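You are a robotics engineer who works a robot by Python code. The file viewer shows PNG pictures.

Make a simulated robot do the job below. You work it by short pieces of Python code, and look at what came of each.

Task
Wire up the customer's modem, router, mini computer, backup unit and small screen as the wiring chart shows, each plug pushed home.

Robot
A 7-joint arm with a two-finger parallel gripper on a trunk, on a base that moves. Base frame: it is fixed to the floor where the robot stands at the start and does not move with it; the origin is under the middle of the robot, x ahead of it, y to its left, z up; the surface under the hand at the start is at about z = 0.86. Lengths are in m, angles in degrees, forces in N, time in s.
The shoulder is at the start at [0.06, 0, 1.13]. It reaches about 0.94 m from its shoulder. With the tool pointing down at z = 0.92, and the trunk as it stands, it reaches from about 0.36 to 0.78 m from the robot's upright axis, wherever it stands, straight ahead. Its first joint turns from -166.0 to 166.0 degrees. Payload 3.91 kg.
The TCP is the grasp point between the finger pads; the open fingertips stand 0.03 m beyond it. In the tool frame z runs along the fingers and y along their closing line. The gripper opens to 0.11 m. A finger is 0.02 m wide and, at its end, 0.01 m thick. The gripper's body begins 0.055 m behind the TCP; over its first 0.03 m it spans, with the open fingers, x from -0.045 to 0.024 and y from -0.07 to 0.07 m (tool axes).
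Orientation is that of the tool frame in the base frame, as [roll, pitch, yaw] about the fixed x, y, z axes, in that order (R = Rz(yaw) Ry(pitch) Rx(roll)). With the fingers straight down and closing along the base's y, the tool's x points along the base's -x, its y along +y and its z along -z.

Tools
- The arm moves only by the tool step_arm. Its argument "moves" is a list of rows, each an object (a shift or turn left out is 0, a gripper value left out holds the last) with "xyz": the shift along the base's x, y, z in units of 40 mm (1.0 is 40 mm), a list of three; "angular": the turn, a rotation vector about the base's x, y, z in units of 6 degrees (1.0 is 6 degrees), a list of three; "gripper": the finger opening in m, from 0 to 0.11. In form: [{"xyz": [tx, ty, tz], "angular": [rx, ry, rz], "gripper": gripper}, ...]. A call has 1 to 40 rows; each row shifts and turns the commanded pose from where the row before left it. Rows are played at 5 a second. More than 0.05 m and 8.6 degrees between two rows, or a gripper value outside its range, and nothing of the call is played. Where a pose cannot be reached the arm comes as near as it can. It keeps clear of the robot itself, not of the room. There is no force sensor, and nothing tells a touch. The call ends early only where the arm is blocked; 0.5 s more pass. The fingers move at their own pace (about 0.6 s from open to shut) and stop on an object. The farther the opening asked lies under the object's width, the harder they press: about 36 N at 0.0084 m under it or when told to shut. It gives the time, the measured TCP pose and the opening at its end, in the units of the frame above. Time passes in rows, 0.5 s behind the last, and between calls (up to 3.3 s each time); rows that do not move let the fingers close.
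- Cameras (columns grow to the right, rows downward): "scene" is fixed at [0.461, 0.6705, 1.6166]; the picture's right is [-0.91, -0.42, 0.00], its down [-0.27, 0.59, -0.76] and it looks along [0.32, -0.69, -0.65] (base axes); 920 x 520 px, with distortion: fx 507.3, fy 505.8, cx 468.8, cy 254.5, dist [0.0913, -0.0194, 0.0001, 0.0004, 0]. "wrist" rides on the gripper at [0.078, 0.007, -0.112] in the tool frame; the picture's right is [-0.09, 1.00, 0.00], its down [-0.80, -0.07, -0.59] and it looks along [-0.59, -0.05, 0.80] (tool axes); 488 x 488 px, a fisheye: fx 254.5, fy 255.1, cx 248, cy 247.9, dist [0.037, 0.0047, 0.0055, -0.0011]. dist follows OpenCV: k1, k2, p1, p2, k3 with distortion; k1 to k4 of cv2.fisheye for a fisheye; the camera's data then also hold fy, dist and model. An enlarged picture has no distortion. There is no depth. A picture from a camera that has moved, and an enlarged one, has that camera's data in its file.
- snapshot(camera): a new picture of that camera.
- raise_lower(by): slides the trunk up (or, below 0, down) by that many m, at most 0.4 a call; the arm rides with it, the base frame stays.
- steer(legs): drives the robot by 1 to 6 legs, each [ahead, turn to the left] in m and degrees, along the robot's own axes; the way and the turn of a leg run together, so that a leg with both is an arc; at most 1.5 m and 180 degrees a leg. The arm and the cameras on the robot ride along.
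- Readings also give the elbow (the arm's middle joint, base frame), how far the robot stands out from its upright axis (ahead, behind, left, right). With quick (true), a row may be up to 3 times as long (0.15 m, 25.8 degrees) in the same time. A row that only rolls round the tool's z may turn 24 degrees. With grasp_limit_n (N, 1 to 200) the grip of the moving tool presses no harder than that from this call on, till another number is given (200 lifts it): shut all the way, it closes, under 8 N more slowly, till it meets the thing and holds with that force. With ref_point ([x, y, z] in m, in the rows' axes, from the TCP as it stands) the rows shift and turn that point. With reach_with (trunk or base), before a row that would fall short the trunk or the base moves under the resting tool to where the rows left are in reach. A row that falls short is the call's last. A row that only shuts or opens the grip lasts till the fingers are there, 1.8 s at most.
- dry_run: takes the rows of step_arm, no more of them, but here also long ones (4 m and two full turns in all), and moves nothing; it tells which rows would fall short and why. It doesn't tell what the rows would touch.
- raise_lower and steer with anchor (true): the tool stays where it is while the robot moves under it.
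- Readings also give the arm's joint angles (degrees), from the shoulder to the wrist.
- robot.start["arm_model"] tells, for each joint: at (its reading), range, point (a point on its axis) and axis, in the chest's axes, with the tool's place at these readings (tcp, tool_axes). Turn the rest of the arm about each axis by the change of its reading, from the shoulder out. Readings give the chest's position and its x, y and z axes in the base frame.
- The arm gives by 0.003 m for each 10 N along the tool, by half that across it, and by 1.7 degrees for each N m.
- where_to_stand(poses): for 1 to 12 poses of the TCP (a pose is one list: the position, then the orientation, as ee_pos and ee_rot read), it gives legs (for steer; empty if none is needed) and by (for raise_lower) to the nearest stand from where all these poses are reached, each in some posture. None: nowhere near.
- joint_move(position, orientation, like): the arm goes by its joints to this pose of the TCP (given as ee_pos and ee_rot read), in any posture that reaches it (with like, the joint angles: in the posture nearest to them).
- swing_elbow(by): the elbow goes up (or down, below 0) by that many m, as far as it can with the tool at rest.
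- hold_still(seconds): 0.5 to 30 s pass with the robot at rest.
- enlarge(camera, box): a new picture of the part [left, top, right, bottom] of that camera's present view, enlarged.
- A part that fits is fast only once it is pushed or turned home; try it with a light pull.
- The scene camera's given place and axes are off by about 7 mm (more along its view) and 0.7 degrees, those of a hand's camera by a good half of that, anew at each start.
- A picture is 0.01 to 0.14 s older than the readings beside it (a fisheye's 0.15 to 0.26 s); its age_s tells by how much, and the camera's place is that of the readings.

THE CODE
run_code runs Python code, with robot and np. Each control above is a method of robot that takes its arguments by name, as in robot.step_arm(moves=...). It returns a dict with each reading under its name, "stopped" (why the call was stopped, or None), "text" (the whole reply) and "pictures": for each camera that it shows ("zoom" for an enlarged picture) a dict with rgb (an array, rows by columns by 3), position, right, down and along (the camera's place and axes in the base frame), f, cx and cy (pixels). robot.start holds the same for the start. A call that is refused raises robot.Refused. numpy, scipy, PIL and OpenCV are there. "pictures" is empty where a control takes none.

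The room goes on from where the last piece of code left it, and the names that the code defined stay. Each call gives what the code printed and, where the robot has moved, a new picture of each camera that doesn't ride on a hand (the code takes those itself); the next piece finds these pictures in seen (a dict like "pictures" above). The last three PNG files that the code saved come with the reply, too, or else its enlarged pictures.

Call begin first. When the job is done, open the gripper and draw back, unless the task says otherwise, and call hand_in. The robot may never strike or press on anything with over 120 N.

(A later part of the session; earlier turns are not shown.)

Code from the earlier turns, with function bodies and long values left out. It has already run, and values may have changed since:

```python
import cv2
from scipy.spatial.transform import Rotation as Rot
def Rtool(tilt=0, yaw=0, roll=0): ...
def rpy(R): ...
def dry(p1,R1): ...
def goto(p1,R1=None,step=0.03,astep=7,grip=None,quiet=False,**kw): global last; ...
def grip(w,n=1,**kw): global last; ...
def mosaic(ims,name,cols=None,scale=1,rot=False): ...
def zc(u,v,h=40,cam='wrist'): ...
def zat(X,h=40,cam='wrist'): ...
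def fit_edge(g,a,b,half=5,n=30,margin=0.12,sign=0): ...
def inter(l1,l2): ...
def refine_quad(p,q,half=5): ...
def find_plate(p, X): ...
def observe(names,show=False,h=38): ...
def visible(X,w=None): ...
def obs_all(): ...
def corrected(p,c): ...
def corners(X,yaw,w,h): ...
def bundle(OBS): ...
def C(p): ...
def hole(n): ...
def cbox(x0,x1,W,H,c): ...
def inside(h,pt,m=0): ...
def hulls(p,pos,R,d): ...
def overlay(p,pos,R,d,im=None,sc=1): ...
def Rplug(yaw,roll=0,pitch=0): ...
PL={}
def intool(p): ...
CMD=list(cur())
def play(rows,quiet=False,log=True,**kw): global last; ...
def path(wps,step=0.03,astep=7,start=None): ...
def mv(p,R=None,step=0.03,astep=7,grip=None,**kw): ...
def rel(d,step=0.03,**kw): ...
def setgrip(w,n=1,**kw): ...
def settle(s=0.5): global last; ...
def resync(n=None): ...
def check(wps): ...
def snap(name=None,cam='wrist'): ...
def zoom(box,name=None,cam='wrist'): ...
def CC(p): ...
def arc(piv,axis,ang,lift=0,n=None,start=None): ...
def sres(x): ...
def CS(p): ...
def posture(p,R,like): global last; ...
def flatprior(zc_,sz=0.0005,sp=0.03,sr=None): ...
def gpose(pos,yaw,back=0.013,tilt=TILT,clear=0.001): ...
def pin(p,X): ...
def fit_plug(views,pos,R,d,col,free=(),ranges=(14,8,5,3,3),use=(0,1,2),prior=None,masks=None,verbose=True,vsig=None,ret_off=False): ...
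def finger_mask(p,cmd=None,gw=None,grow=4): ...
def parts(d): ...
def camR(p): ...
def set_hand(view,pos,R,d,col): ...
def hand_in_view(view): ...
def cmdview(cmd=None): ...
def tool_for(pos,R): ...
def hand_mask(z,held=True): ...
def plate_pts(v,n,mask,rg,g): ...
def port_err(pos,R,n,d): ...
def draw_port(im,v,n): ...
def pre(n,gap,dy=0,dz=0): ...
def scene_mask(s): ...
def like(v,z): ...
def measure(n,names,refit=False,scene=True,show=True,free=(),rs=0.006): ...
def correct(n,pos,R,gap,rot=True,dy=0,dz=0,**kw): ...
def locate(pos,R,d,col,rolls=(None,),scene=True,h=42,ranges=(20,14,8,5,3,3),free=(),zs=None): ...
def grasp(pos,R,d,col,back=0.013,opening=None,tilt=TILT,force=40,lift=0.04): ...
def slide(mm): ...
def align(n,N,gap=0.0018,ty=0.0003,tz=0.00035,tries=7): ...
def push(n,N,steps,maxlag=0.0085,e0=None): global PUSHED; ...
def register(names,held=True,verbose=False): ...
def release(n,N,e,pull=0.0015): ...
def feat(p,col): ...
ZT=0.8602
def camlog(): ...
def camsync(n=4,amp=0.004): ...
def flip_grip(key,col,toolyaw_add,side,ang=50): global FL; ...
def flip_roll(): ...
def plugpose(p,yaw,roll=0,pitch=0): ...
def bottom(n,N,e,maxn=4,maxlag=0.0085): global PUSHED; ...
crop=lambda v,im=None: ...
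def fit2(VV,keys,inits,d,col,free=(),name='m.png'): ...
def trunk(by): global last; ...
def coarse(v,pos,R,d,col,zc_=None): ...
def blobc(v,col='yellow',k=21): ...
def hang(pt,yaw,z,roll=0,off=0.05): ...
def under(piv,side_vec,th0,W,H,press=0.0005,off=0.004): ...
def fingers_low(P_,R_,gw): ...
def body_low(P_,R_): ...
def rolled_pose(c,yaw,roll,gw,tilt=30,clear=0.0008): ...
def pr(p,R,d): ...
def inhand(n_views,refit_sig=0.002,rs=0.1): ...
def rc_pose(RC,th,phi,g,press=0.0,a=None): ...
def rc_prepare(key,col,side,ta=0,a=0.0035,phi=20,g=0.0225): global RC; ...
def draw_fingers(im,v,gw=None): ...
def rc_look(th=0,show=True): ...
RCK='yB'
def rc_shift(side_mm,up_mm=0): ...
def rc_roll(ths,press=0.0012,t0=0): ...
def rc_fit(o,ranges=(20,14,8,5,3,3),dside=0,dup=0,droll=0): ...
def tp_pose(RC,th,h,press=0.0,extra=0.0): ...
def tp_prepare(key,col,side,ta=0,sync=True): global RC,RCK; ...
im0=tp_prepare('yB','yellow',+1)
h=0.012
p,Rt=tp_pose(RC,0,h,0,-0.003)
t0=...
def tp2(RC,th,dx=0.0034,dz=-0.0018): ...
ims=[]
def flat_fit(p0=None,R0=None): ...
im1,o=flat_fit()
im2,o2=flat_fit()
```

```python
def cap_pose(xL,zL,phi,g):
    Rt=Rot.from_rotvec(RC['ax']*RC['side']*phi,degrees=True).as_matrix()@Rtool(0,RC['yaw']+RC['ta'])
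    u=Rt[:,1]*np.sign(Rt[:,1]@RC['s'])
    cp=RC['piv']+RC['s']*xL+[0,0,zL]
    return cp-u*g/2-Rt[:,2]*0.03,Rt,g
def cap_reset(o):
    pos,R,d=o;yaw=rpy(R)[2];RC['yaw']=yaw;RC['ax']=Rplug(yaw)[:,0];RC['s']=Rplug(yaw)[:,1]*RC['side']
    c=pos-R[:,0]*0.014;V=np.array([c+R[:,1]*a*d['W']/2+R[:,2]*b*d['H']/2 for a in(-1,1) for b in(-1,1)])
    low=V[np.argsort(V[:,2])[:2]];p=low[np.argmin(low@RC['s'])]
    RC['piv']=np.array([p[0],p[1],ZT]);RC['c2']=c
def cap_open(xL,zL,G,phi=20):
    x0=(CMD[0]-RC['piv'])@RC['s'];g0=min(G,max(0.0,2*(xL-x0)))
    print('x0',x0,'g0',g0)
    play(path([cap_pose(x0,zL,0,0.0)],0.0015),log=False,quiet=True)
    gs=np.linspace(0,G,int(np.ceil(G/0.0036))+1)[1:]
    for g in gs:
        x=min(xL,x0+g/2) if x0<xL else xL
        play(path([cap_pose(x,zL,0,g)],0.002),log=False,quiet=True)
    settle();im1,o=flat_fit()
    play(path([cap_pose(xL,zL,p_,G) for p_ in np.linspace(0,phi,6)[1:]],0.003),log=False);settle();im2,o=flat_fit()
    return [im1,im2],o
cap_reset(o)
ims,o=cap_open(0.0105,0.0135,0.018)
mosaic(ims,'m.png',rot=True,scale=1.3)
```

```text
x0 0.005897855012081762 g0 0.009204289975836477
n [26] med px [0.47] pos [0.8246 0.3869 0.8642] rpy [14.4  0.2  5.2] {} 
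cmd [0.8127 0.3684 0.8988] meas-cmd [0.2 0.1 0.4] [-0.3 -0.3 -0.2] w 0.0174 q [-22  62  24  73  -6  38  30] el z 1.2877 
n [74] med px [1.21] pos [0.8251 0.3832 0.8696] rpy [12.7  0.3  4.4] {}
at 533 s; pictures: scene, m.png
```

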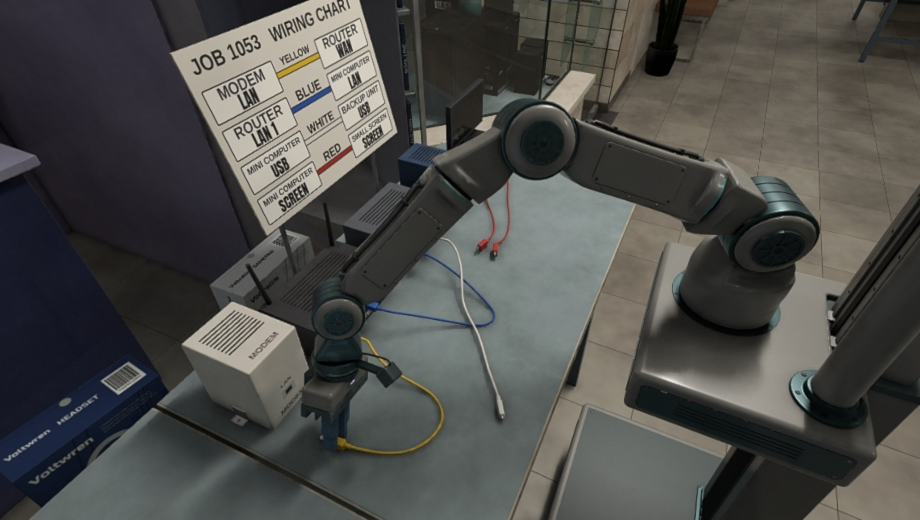

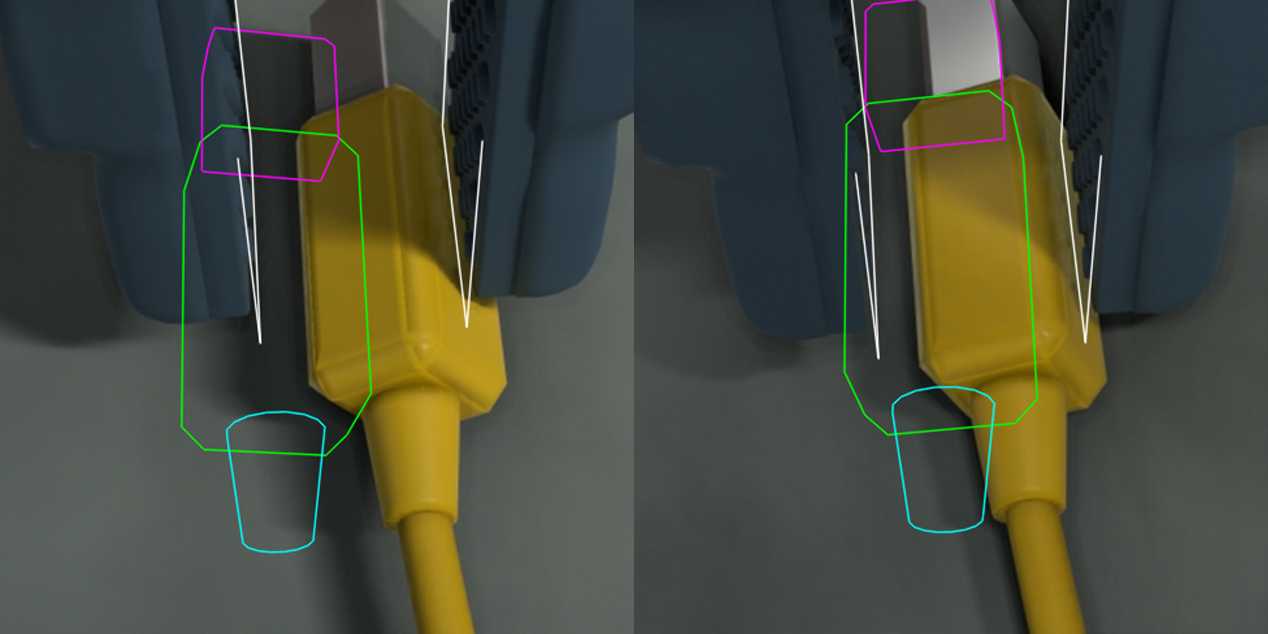

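```python
rel([0,0,0.025],step=0.006,log=False,grip=0.024)
PL['yB']=(PL['yB'][0]+[0,0.008,0],Rplug(2,90),PL['yB'][2])
im0=tp_prepare('yB','yellow',+1,sync=False)
def tip_over(G,h_off=0.003):
    d=RC['d'];RC['G']=G;sh=-RC['s']*G/2
    h=d['W']-h_off
    p,Rt=tp_pose(RC,0,h,0,-0.003)
    mv(p+sh+[0,0,0.02],Rt,grip=G,quiet=True);setgrip(G,quiet=True);mv(p+sh,step=0.006,quiet=True)
    ths=np.degrees(np.arctan2(d['H'],d['W']))
    w=[tp_pose(RC,0,h)]+[tp2(RC,t,dx=0.0034*min(1,0.3+t/30),dz=-0.003+0.001*min(1,t/30)) for t in np.arange(6,45,6)]
    play(path([(a_+sh,b_) for a_,b_ in w],0.002),log=False,quiet=True);settle();ims=[zat(RC['c']+RC['s']*0.008,42)]
    w=[tp2(RC,t,dx=0.0034) for t in(52,60,68,76,83,90)]
    play(path([(a_+sh,b_) for a_,b_ in w],0.002),log=False);settle()
    RC['c2']=RC['piv']+RC['s']*d['W']/2+[0,0,d['H']/2]
    im,o=flat_fit();return ims+[im],o
ims,o=tip_over(0.018)
mosaic([im0]+ims,'m.png',rot=True)
```

```text
cmd [0.8127 0.3684 0.9238] meas-cmd [ 0.3  1.7 -0. ] [-0.3 -0.3 -0.2] w 0.0238 q [-22  60  25  74  -6  40  31] el z 1.3022 
cmd [0.811  0.3736 0.935 ] meas-cmd [ 1.5 -0.  -1.3] [ 0.  -0.4 -0.2] w 0.0395 q [-36  62  11  60 -12  59  46] el z 1.2872 
n [189] med px [0.23] pos [0.8257 0.3787 0.8677] rpy [91.3  0.1  7.4] {} 
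cmd [0.8109 0.3838 0.9029] meas-cmd [ 0.   1.2 -0.6] [ 0.  -0.2  0.1] w 0.0185 q [-37  66  12  57 -13  58  41] el z 1.2626 
n [73] med px [1.19] pos [0.8233 0.3941 0.866 ] rpy [11.4 -0.2  3.4] {}
at 546 s; pictures: scene, m.png
```

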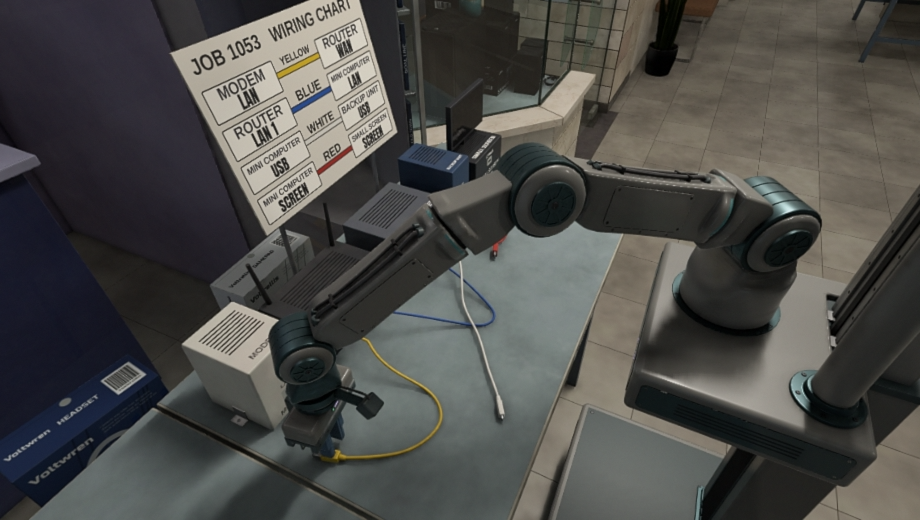

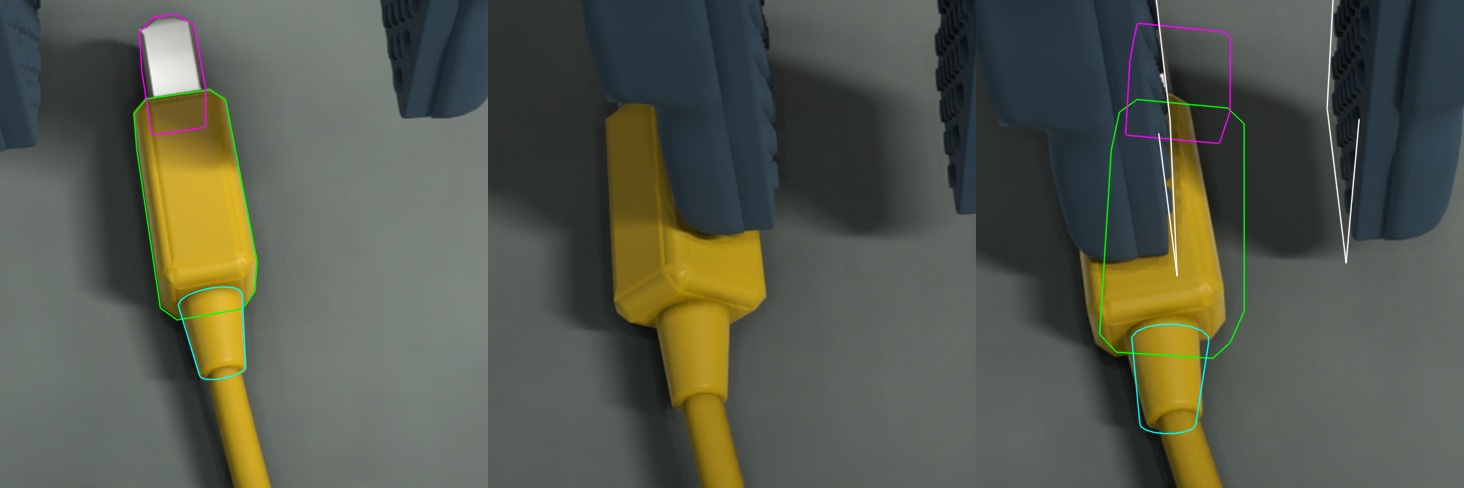

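```python
def flat_fit(p0=None,R0=None,search=True,zsig=0.001,roll=0):
    d=RC['d'];v=CC(zat(RC['c2'],42));mk=finger_mask(v,grow=3)
    c0=RC['piv']+RC['s']*d['W']/2+[0,0,d['H']/2]
    f=feat(v,RC['col'])[0];thr=(np.percentile(f,30)+np.percentile(f,97))/2;M=(f>thr)&(mk==0)
    best=None
    for ds in np.arange(-0.008,0.0081,0.001):
      for dy in(-10,-5,0,5,10):
        for ro in ((0,15,30,50,75) if search else (roll,)):
            R0=Rplug(RC['yaw']+dy,ro*RC['side']);t=np.radians(ro)
            c=c0+RC['s']*ds;c[2]=ZT+(d['W']*np.sin(t)+d['H']*np.cos(t))/2;p0=c+R0[:,0]*0.014
            m=np.zeros(f.shape,np.uint8)
            Hs=hulls(v,p0,R0,d)
            for k in(0,2): cv2.fillConvexPoly(m,np.round(Hs[k][0][Hs[k][1]]).astype(np.int32),1)
            m=(m>0)&(mk==0);sc=(m&M).sum()-1.0*(m&~M).sum()
            if best is None or sc>best[0]: best=(sc,p0,R0)
    _,p0,R0=best
    pr=lambda p,R_,d:np.array([(p-p0)@RC['ax']/0.001,R_[2,0]/0.02,(p[2]-ZT-(d['W']*abs(R_[2,1])+d['H']*abs(R_[2,2]))/2)/zsig])
    o=fit_plug([v],p0,R0,d,RC['col'],masks=[mk],ranges=(10,8,5,3,3),prior=pr)
    return draw_fingers(overlay(v,*o),v),o
def lead_edge():
    u=CMD[1][:,1]*np.sign(CMD[1][:,1]@RC['s']);cp=CMD[0]+CMD[1][:,2]*0.03+u*RC['G']/2
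    return (cp-RC['piv'])@RC['s'],cp[2]-ZT
im1,o=flat_fit();cap_reset(o);xL,zL=lead_edge();print('lead edge',xL,zL)
play(path([cap_pose(xL,0.0132,p_,RC['G'])[:2] for p_ in np.linspace(0,20,6)],0.003),log=False);settle()
im2,o=flat_fit();cap_reset(o);print('lead edge',lead_edge())
mosaic([im1,im2],'m.png',rot=True,scale=1.3)
```

```text
n [132] med px [0.44] pos [0.8227 0.4    0.8673] rpy [ 1.1  0.3 13.7] {} 
lead edge 0.0033253794301899044 0.012700000000000156
cmd [0.8145 0.3746 0.8985] meas-cmd [0.5 1.2 0.6] [ 0.1 -0.2 -0.2] w 0.0185 q [-22  64  27  69  -7  42  24] el z 1.2726 
n [159] med px [0.35] pos [0.8226 0.3995 0.867 ] rpy [ 2.7  0.2 15. ] {} 
lead edge (np.float64(0.003898203049276299), np.float64(0.0132000000000001))
at 548 s; pictures: scene, m.png
```

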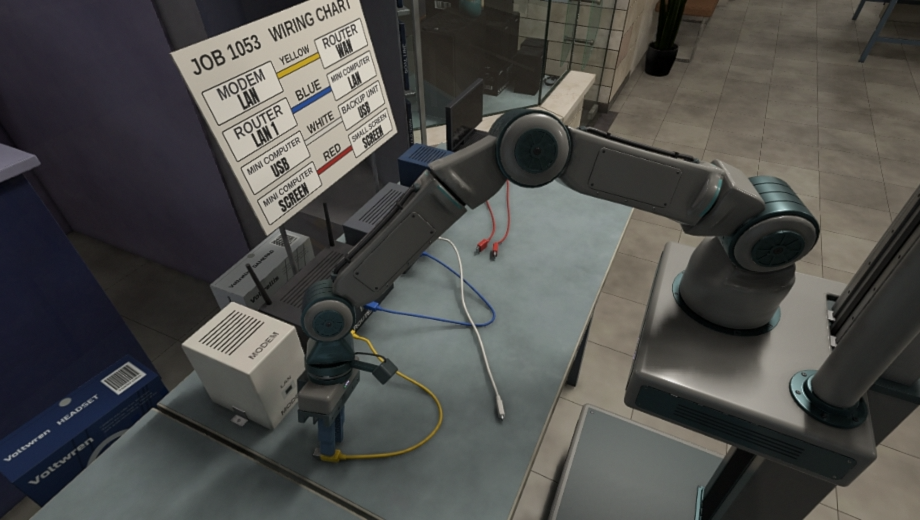

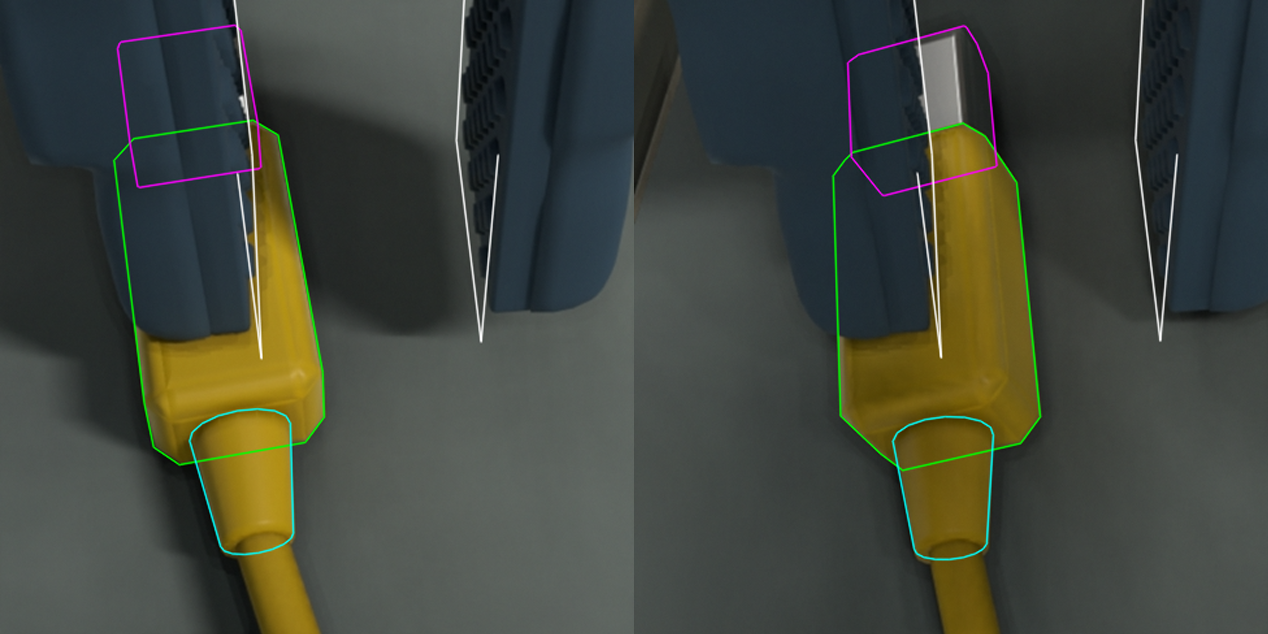

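```python
import inspect
im,o=flat_fit()
print(o[0],rpy(o[1]),lead_edge())
s=zat(RC['c2'],25,'scene')
w=snap()
mosaic([im,s['rgb'],w['rgb']],'m.png',3)
```

```text
n [162] med px [0.28] pos [0.8225 0.3995 0.8672] rpy [ 2.4  0.3 15.2] {} 
[0.8225 0.3995 0.8672] [ 2.4145  0.3242 15.1835] (np.float64(0.003898203049276299), np.float64(0.0132000000000001))
at 548 s; pictures: none, as the robot has not moved
```

View /tmp/m.png

```text
The path /tmp/m.png does not exist. Please provide a valid path.
```

View /workdir/runs/start0/m.png

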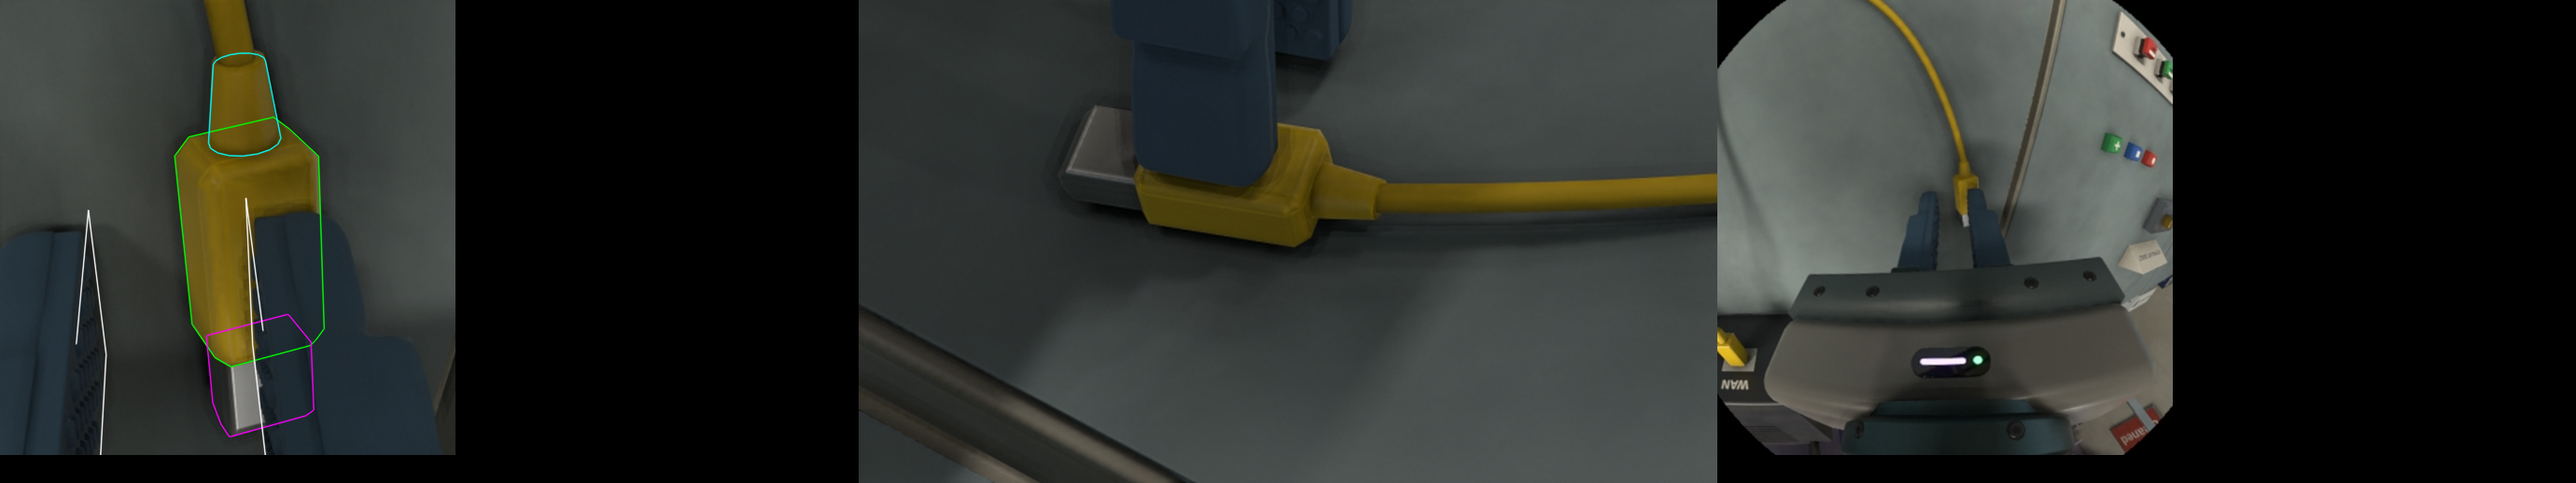

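```python
ims=[]
cap_reset(o)
for xl in (0.008,0.012):
    p,Rt,g=cap_pose(xl,0.0137,20,RC['G'])
    mv(p,Rt,step=0.002,log=False);settle()
    im,o=flat_fit();ims.append(im)
    cap_reset(o);print('lead',lead_edge())
mosaic(ims,'m.png',2)
```

```text
cmd [0.8136 0.3785 0.899 ] meas-cmd [ 0.7  1.3 -0.8] [ 0.  -0.1 -0.2] w 0.0185 q [-22  65  27  68  -8  44  23] el z 1.2705 
n [173] med px [0.28] pos [0.8224 0.4006 0.8672] rpy [ 2.3  0.6 15.7] {} 
lead (np.float64(0.007075514670971575), np.float64(0.013700000000000045))
cmd [0.8126 0.3834 0.899 ] meas-cmd [ 0.1  0.6 -0. ] [ 0.   0.  -0.3] w 0.0185 q [-23  65  27  67  -8  44  23] el z 1.268 
n [204] med px [0.36] pos [0.8226 0.4002 0.867 ] rpy [ 2.4  2.3 16.4] {} 
lead (np.float64(0.012554166858422698), np.float64(0.013700000000000045))
at 551 s; pictures: scene, m.png
```

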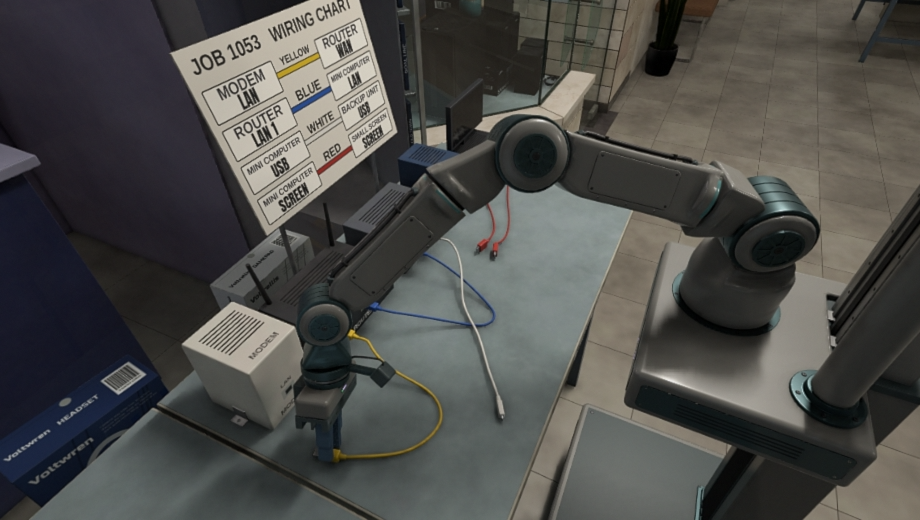

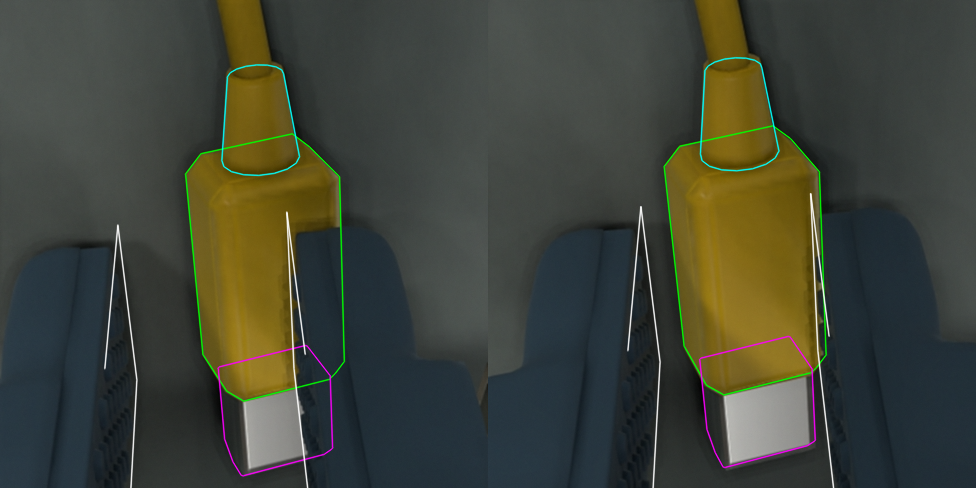

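```python
ims=[]
w=[cap_pose(x,z,ph,RC['G'])[:2] for x,z,ph in ((0.014,0.0132,20),(0.0155,0.0123,20),(0.0167,0.0110,19))]
play(path(w,0.002),log=False);settle()
im,o2=flat_fit();ims.append(im)
s=zat(RC['c2'],22,'scene')
mosaic([im,s['rgb']],'m.png',2)
```

```text
cmd [0.8114 0.3878 0.8966] meas-cmd [-0.5  1.5  1. ] [ 0.3 -0.2 -0.2] w 0.0191 q [-24  66  26  66  -8  45  23] el z 1.2643 
n [263] med px [0.55] pos [0.8224 0.4013 0.867 ] rpy [-14.8  -0.1  15.6] {}
at 553 s; pictures: scene, m.png
```

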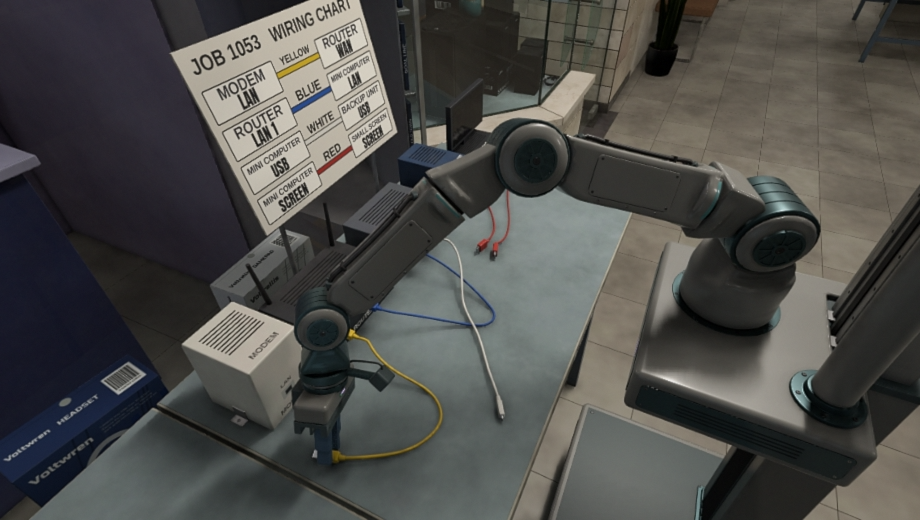

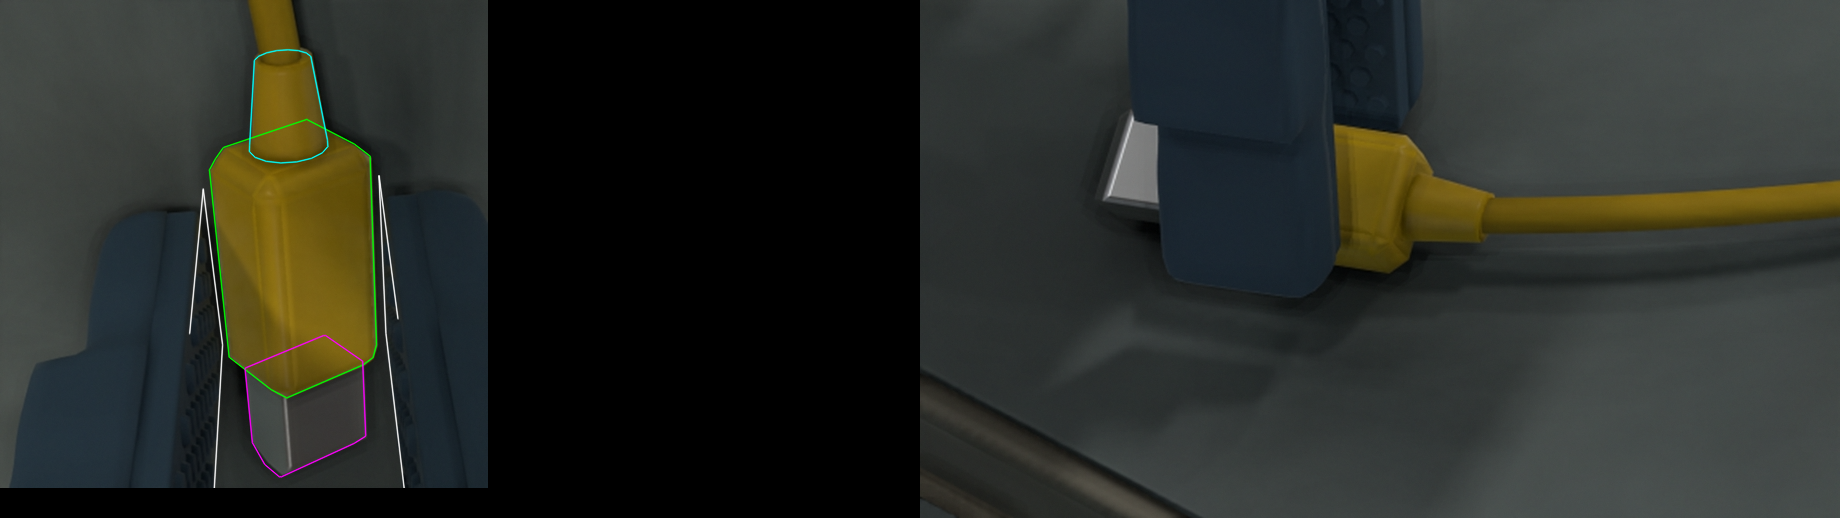

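```python
def roll_fit(c0,rolls=(-30,-15,0,15,30,45,60),yaw=None):
    d=RC['d'];v=CC(zat(c0,42));mk=finger_mask(v,grow=3);yaw=RC['yaw'] if yaw is None else yaw
    f=feat(v,RC['col'])[0];thr=(np.percentile(f,30)+np.percentile(f,97))/2;M=(f>thr)&(mk==0)
    res=[]
    for ro in rolls:
        best=None
        for ds in np.arange(-0.008,0.0081,0.001):
            R0=Rplug(yaw,ro*RC['side']);t=np.radians(abs(ro))
            c=c0+RC['s']*ds;c[2]=ZT+(d['W']*np.sin(t)+d['H']*np.cos(t))/2;p0=c+R0[:,0]*0.014
            m=np.zeros(f.shape,np.uint8);Hs=hulls(v,p0,R0,d)
            for k in(0,2): cv2.fillConvexPoly(m,np.round(Hs[k][0][Hs[k][1]]).astype(np.int32),1)
            m=(m>0)&(mk==0);sc=(m&M).sum()-1.0*(m&~M).sum()
            if best is None or sc>best[0]: best=(sc,p0,R0,ro)
        res.append(best)
    _,p0,R0,ro=max(res,key=lambda r:r[0])
    pr=lambda p,R_,d:np.array([(p-p0)@RC['ax']/0.001,R_[2,0]/0.02,(p[2]-ZT-(d['W']*abs(R_[2,1])+d['H']*abs(R_[2,2]))/2)/0.001])
    o=fit_plug([v],p0,R0,d,RC['col'],masks=[mk],ranges=(10,8,5,3,3),prior=pr)
    return draw_fingers(overlay(v,*o),v),o
ims=[]
for k in range(3):
    rel([0,0,0.0006],log=False);settle()
    im,o2=roll_fit(RC['c2']);ims.append(im)
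    if rpy(o2[1])[0]>-5: break
print(lead_edge())
mosaic(ims,'m.png',3)
```

```text
cmd [0.8114 0.3878 0.8972] meas-cmd [-0.4  1.   0.5] [ 0.3 -0.2 -0.2] w 0.0187 q [-24  66  26  66  -8  45  23] el z 1.2663 
n [244] med px [0.7] pos [0.8226 0.4015 0.867 ] rpy [-14.   -0.3  15.6] {} 
cmd [0.8114 0.3878 0.8978] meas-cmd [-0.3  1.1 -0. ] [ 0.2 -0.2 -0.2] w 0.0186 q [-24  66  26  66  -8  45  23] el z 1.2654 
n [221] med px [0.66] pos [0.8229 0.4016 0.8673] rpy [-13.7  -0.5  15.6] {} 
cmd [0.8114 0.3878 0.8984] meas-cmd [-1.   0.3 -0.9] [ 0.2 -0.2 -0.2] w 0.0186 q [-24  66  26  66  -8  45  23] el z 1.2679 
n [206] med px [0.24] pos [0.8237 0.4003 0.8699] rpy [25.9  0.5 16.7] {} 
(np.float64(0.016700000000000007), np.float64(0.012800000000000256))
at 555 s; pictures: scene, m.png
```

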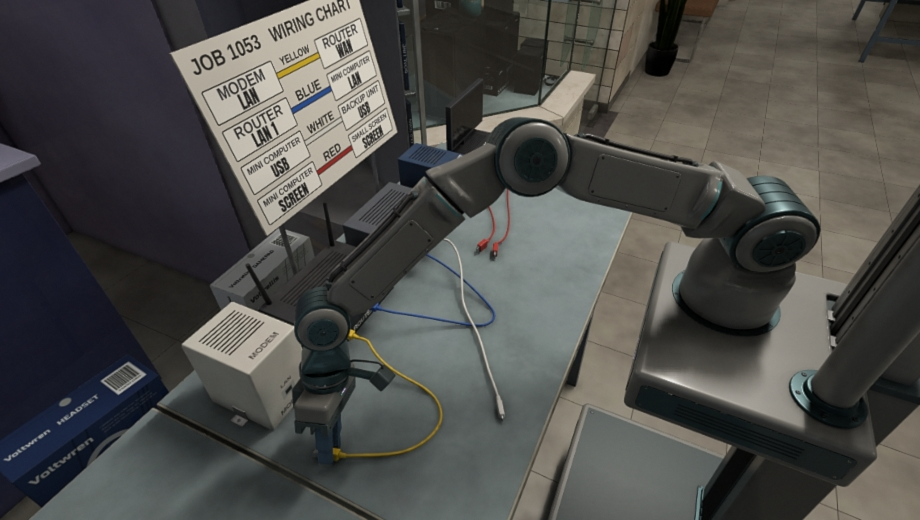

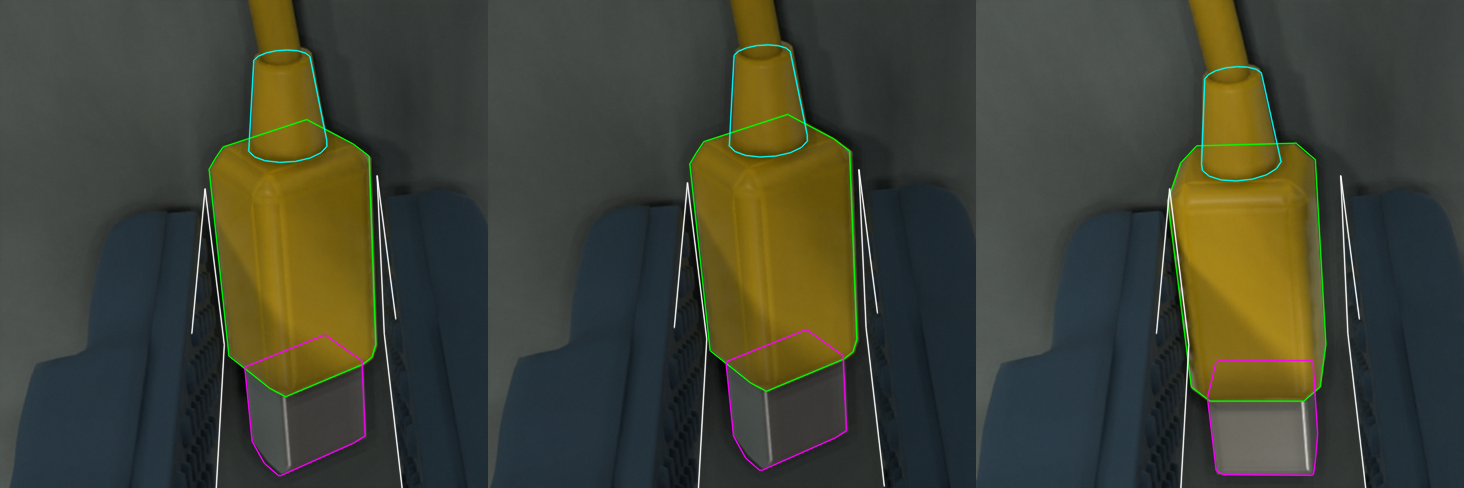

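```python
ims=[]
w=[cap_pose(x,z,ph,RC['G'])[:2] for x,z,ph in ((0.0173,0.0106,19),(0.0172,0.0086,14))]
play(path(w,0.002),log=False);settle()
im,o2=roll_fit(RC['c2']);ims.append(im)
if -12<rpy(o2[1])[0]<42:
    w=[cap_pose(x,z,ph,RC['G'])[:2] for x,z,ph in ((0.0170,0.0062,9),(0.0168,0.0038,4),(0.0167,0.0018,0))]
    play(path(w,0.002),log=False);settle()
    im,o2=roll_fit(RC['c2']);ims.append(im)
mosaic(ims,'m.png',3)
```

```text
cmd [0.8106 0.3904 0.8957] meas-cmd [ 0.4  2.1 -0.3] [-0.  -0.2 -0.2] w 0.0186 q [-28  66  23  63 -10  48  27] el z 1.2657 
n [222] med px [0.44] pos [0.8236 0.4012 0.8696] rpy [33.5 -0.1 17.4] {} 
cmd [0.8087 0.3967 0.892 ] meas-cmd [-0.4  1.5 -0.8] [-0.2 -0.5 -0.1] w 0.0201 q [-37  68  14  54 -16  59  35] el z 1.246 
n [111] med px [0.43] pos [0.8234 0.397  0.8666] rpy [-0.2 -0.  17.5] {}
at 560 s; pictures: scene, m.png
```

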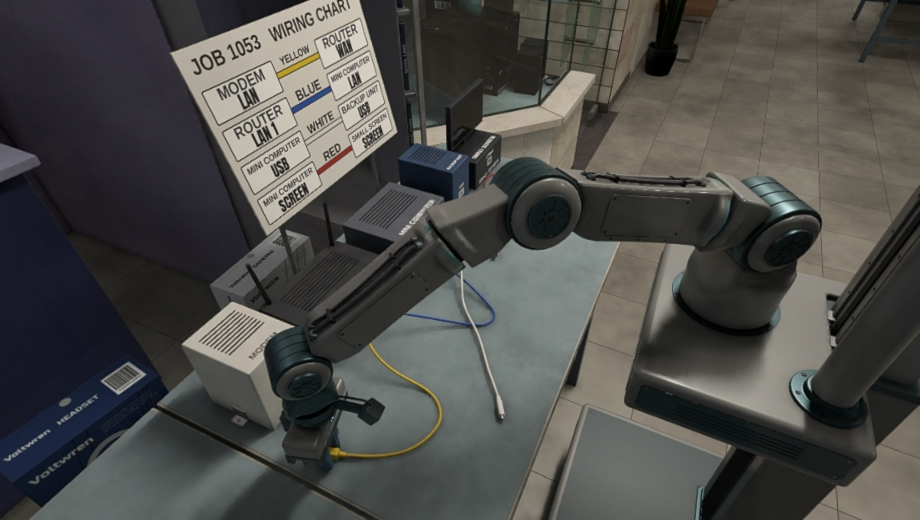

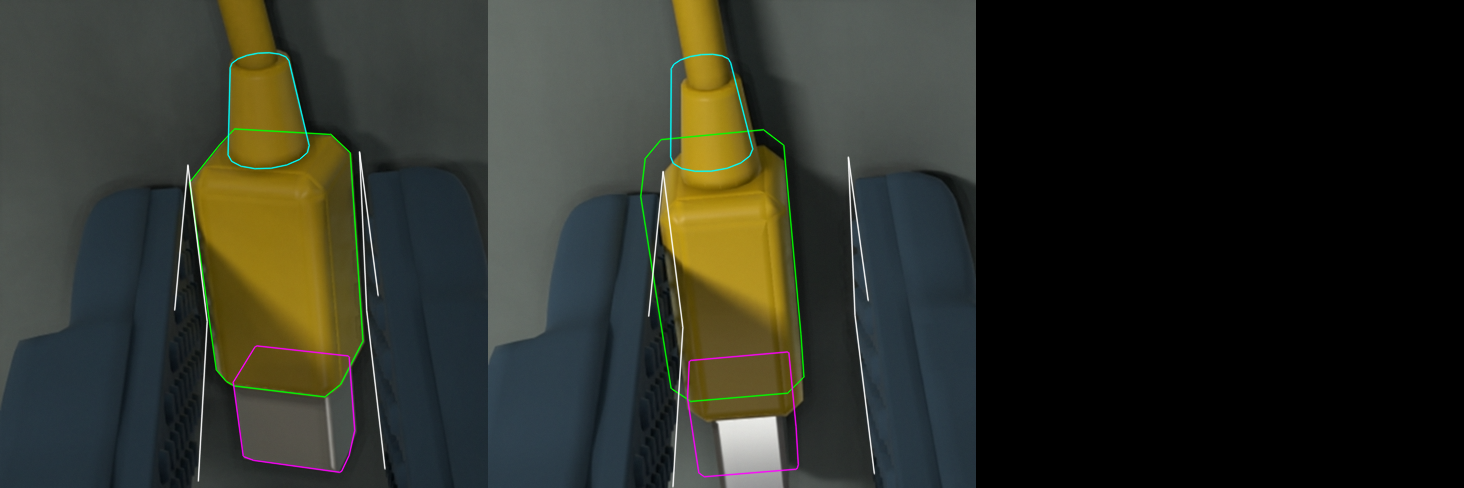

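```python
print(PL['yB'][0],rpy(PL['yB'][1]))
setgrip(0.028,log=False)
rel([0,0,0.03],step=0.008);settle()
d=RC['d'];R_=Rplug(17,90);p_=np.array([0.8245,0.3965,ZT+d['W']/2])
PL['yB']=(p_,R_,d)
im=tp_prepare('yB','yellow',1)
print(PL['yB'][0],rpy(PL['yB'][1]))
mosaic([im,snap()['rgb']],'m.png')
```

```text
[0.8257 0.3787 0.8677] [91.3188  0.0782  7.3639]
cmd [0.8087 0.3967 0.892 ] meas-cmd [1.5 1.2 0.2] [-0.2 -0.5 -0.1] w 0.0279 q [-37  68  14  54 -16  59  35] el z 1.2474 
cmd [0.8087 0.3967 0.922 ] meas-cmd [ 0.5  0.4 -0.6] [-0.2 -0.5 -0.1] w 0.0279 q [-37  66  14  55 -15  61  34] el z 1.2618 
cmd [0.8111 0.3924 0.935 ] meas-cmd [0.9 0.9 0.1] [-0.1 -0.4 -0.2] w 0.0402 q [-37  64  14  55 -15  62  33] el z 1.2677 
camsync mm [-0.   -0.29 -0.99] sd [0.83 0.68 0.47] deg [-0.27 -0.47 -0.19]
n [194] med px [0.51] pos [0.8249 0.3985 0.8677] rpy [89.9  0.2 17.1] {} 
[0.8249 0.3985 0.8677] [89.8593  0.158  17.1272]
at 568 s; pictures: scene, m.png
```

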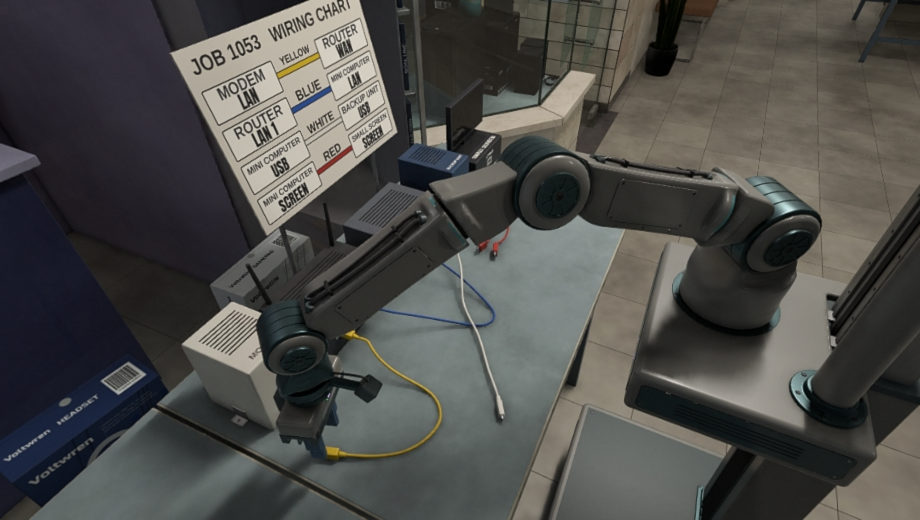

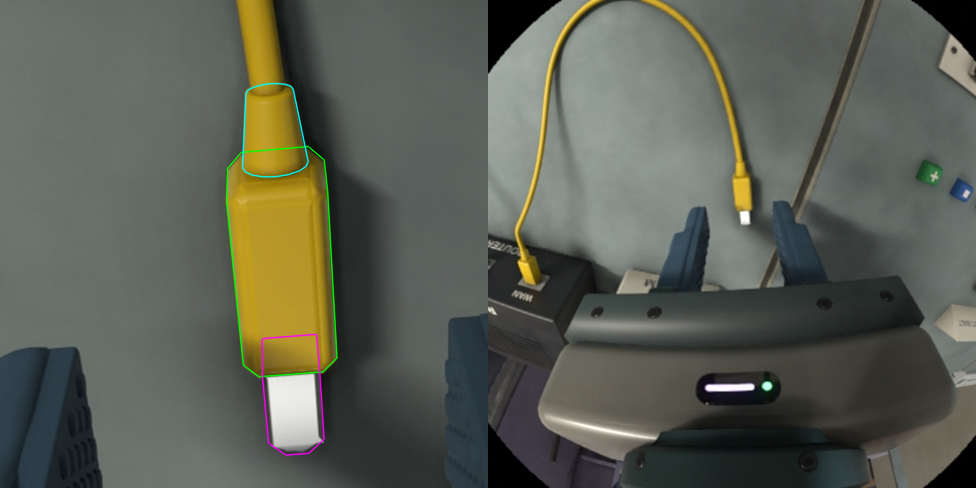

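```python
ims,o=tip_over(0.018)
cap_reset(o);print(lead_edge())
mosaic(ims,'m.png')
```

```text
cmd [0.8095 0.401  0.9029] meas-cmd [ 0.2  0.  -0.1] [ 0.2  0.4 -0. ] w 0.0187 q [-38  68  14  52 -15  61  33] el z 1.2464 
n [120] med px [0.27] pos [0.8178 0.4201 0.8668] rpy [-1.  -0.1 26.5] {} 
(np.float64(0.0030368208478750215), np.float64(0.012700000000000156))
at 579 s; pictures: scene, m.png
```

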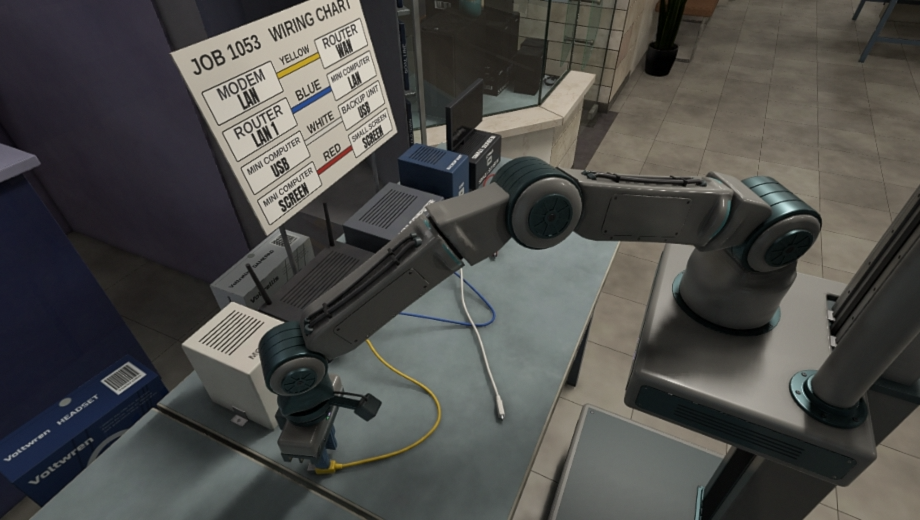

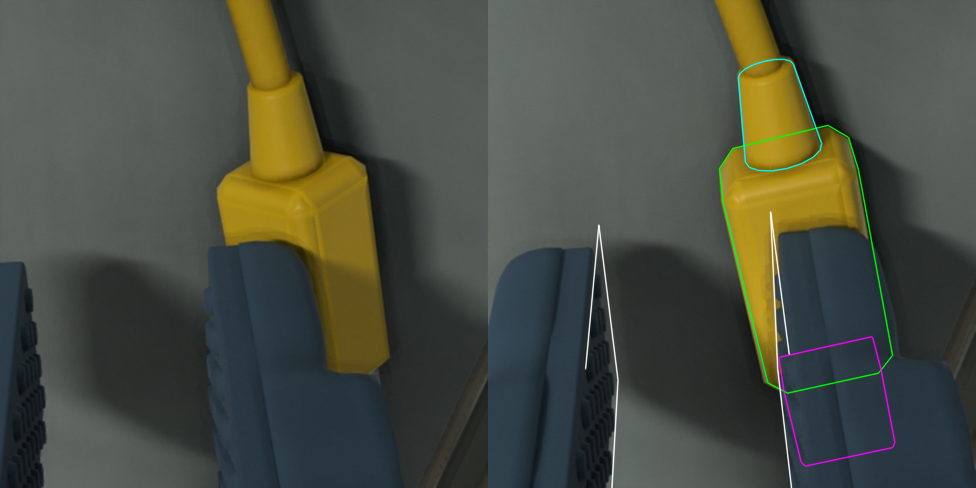

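```python
ims=[]
w=[cap_pose(x,z,ph,RC['G'])[:2] for x,z,ph in ((0.0035,0.0135,0),(0.0055,0.0136,10),(0.0075,0.0137,20))]
play(path(w,0.002,astep=3),log=False);settle()
im,o=flat_fit();ims.append(im);cap_reset(o);print('lead',lead_edge())
if abs(rpy(o[1])[0])<12:
    p,Rt,g=cap_pose(0.012,0.0138,20,RC['G'])
    mv(p,Rt,step=0.002,log=False);settle()
    im,o=flat_fit();ims.append(im);cap_reset(o);print('lead',lead_edge())
mosaic(ims,'m.png',2)
```

```text
cmd [0.8137 0.397  0.899 ] meas-cmd [1.2 1.5 0.1] [ 0.1  0.  -0.1] w 0.0188 q [-25  69  28  59  -7  52  12] el z 1.2479 
n [169] med px [0.26] pos [0.8181 0.4202 0.8676] rpy [ 7.1  1.  26.9] {} 
lead (np.float64(0.006696067480467251), np.float64(0.013700000000000156))
cmd [0.8116 0.4019 0.8991] meas-cmd [-0.3  0.7 -0.5] [0.3 0.1 0.1] w 0.0188 q [-25  69  28  58  -7  52  12] el z 1.2436 
n [197] med px [0.21] pos [0.8174 0.4212 0.8675] rpy [ 3.   0.2 26.6] {} 
lead (np.float64(0.011242323496563216), np.float64(0.013800000000000145))
at 583 s; pictures: scene, m.png
```

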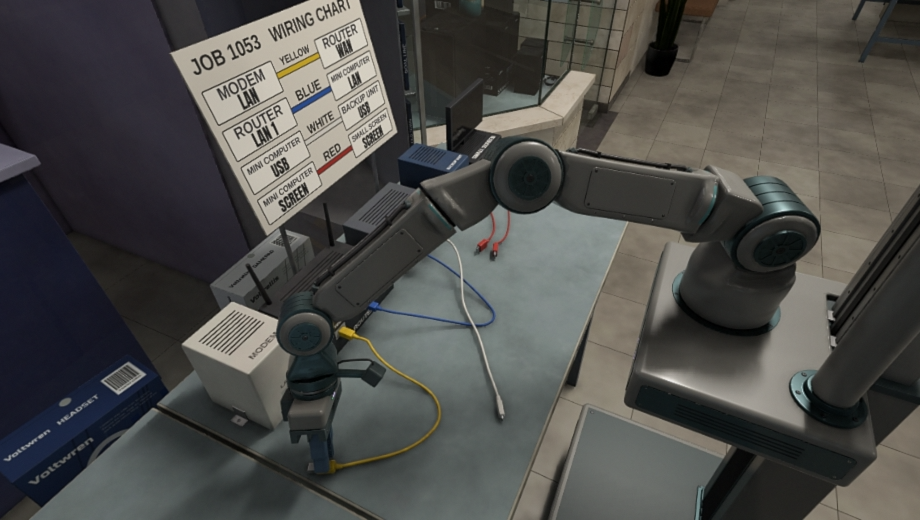

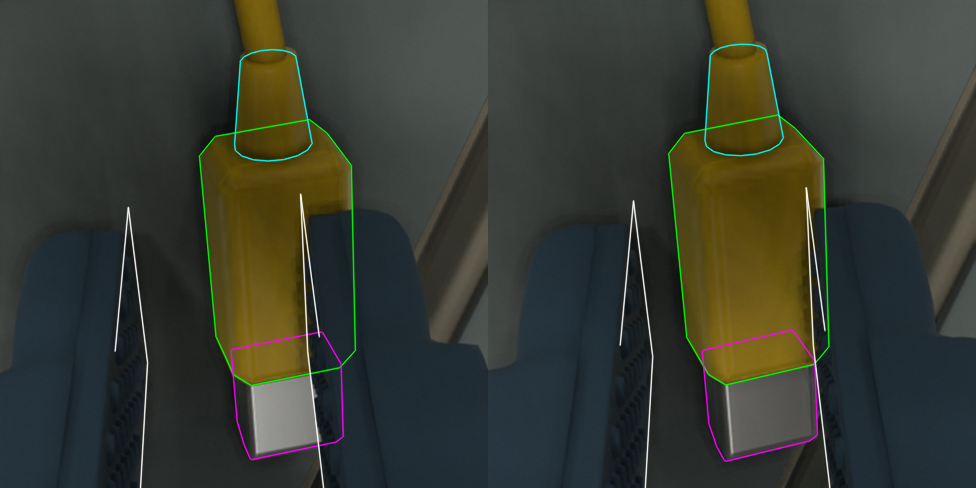

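```python
ims=[]
for xl in (0.0145,0.0157,0.0168):
    p,Rt,g=cap_pose(xl,0.0138,20,RC['G'])
    mv(p,Rt,step=0.002,log=False);settle()
    im,o2=roll_fit(RC['c2']);ims.append(im)
    if rpy(o2[1])[0]>12: break
print(lead_edge())
mosaic(ims,'m.png',3)
```

```text
cmd [0.8099 0.4047 0.8991] meas-cmd [ 0.1  1.9 -0.5] [ 0.1  0.  -0.1] w 0.0188 q [-26  69  28  58  -7  52  13] el z 1.2442 
n [225] med px [0.87] pos [0.8178 0.4196 0.869 ] rpy [19.1  0.6 26.9] {} 
(np.float64(0.01450000000000002), np.float64(0.013800000000000145))
at 585 s; pictures: scene, m.png
```

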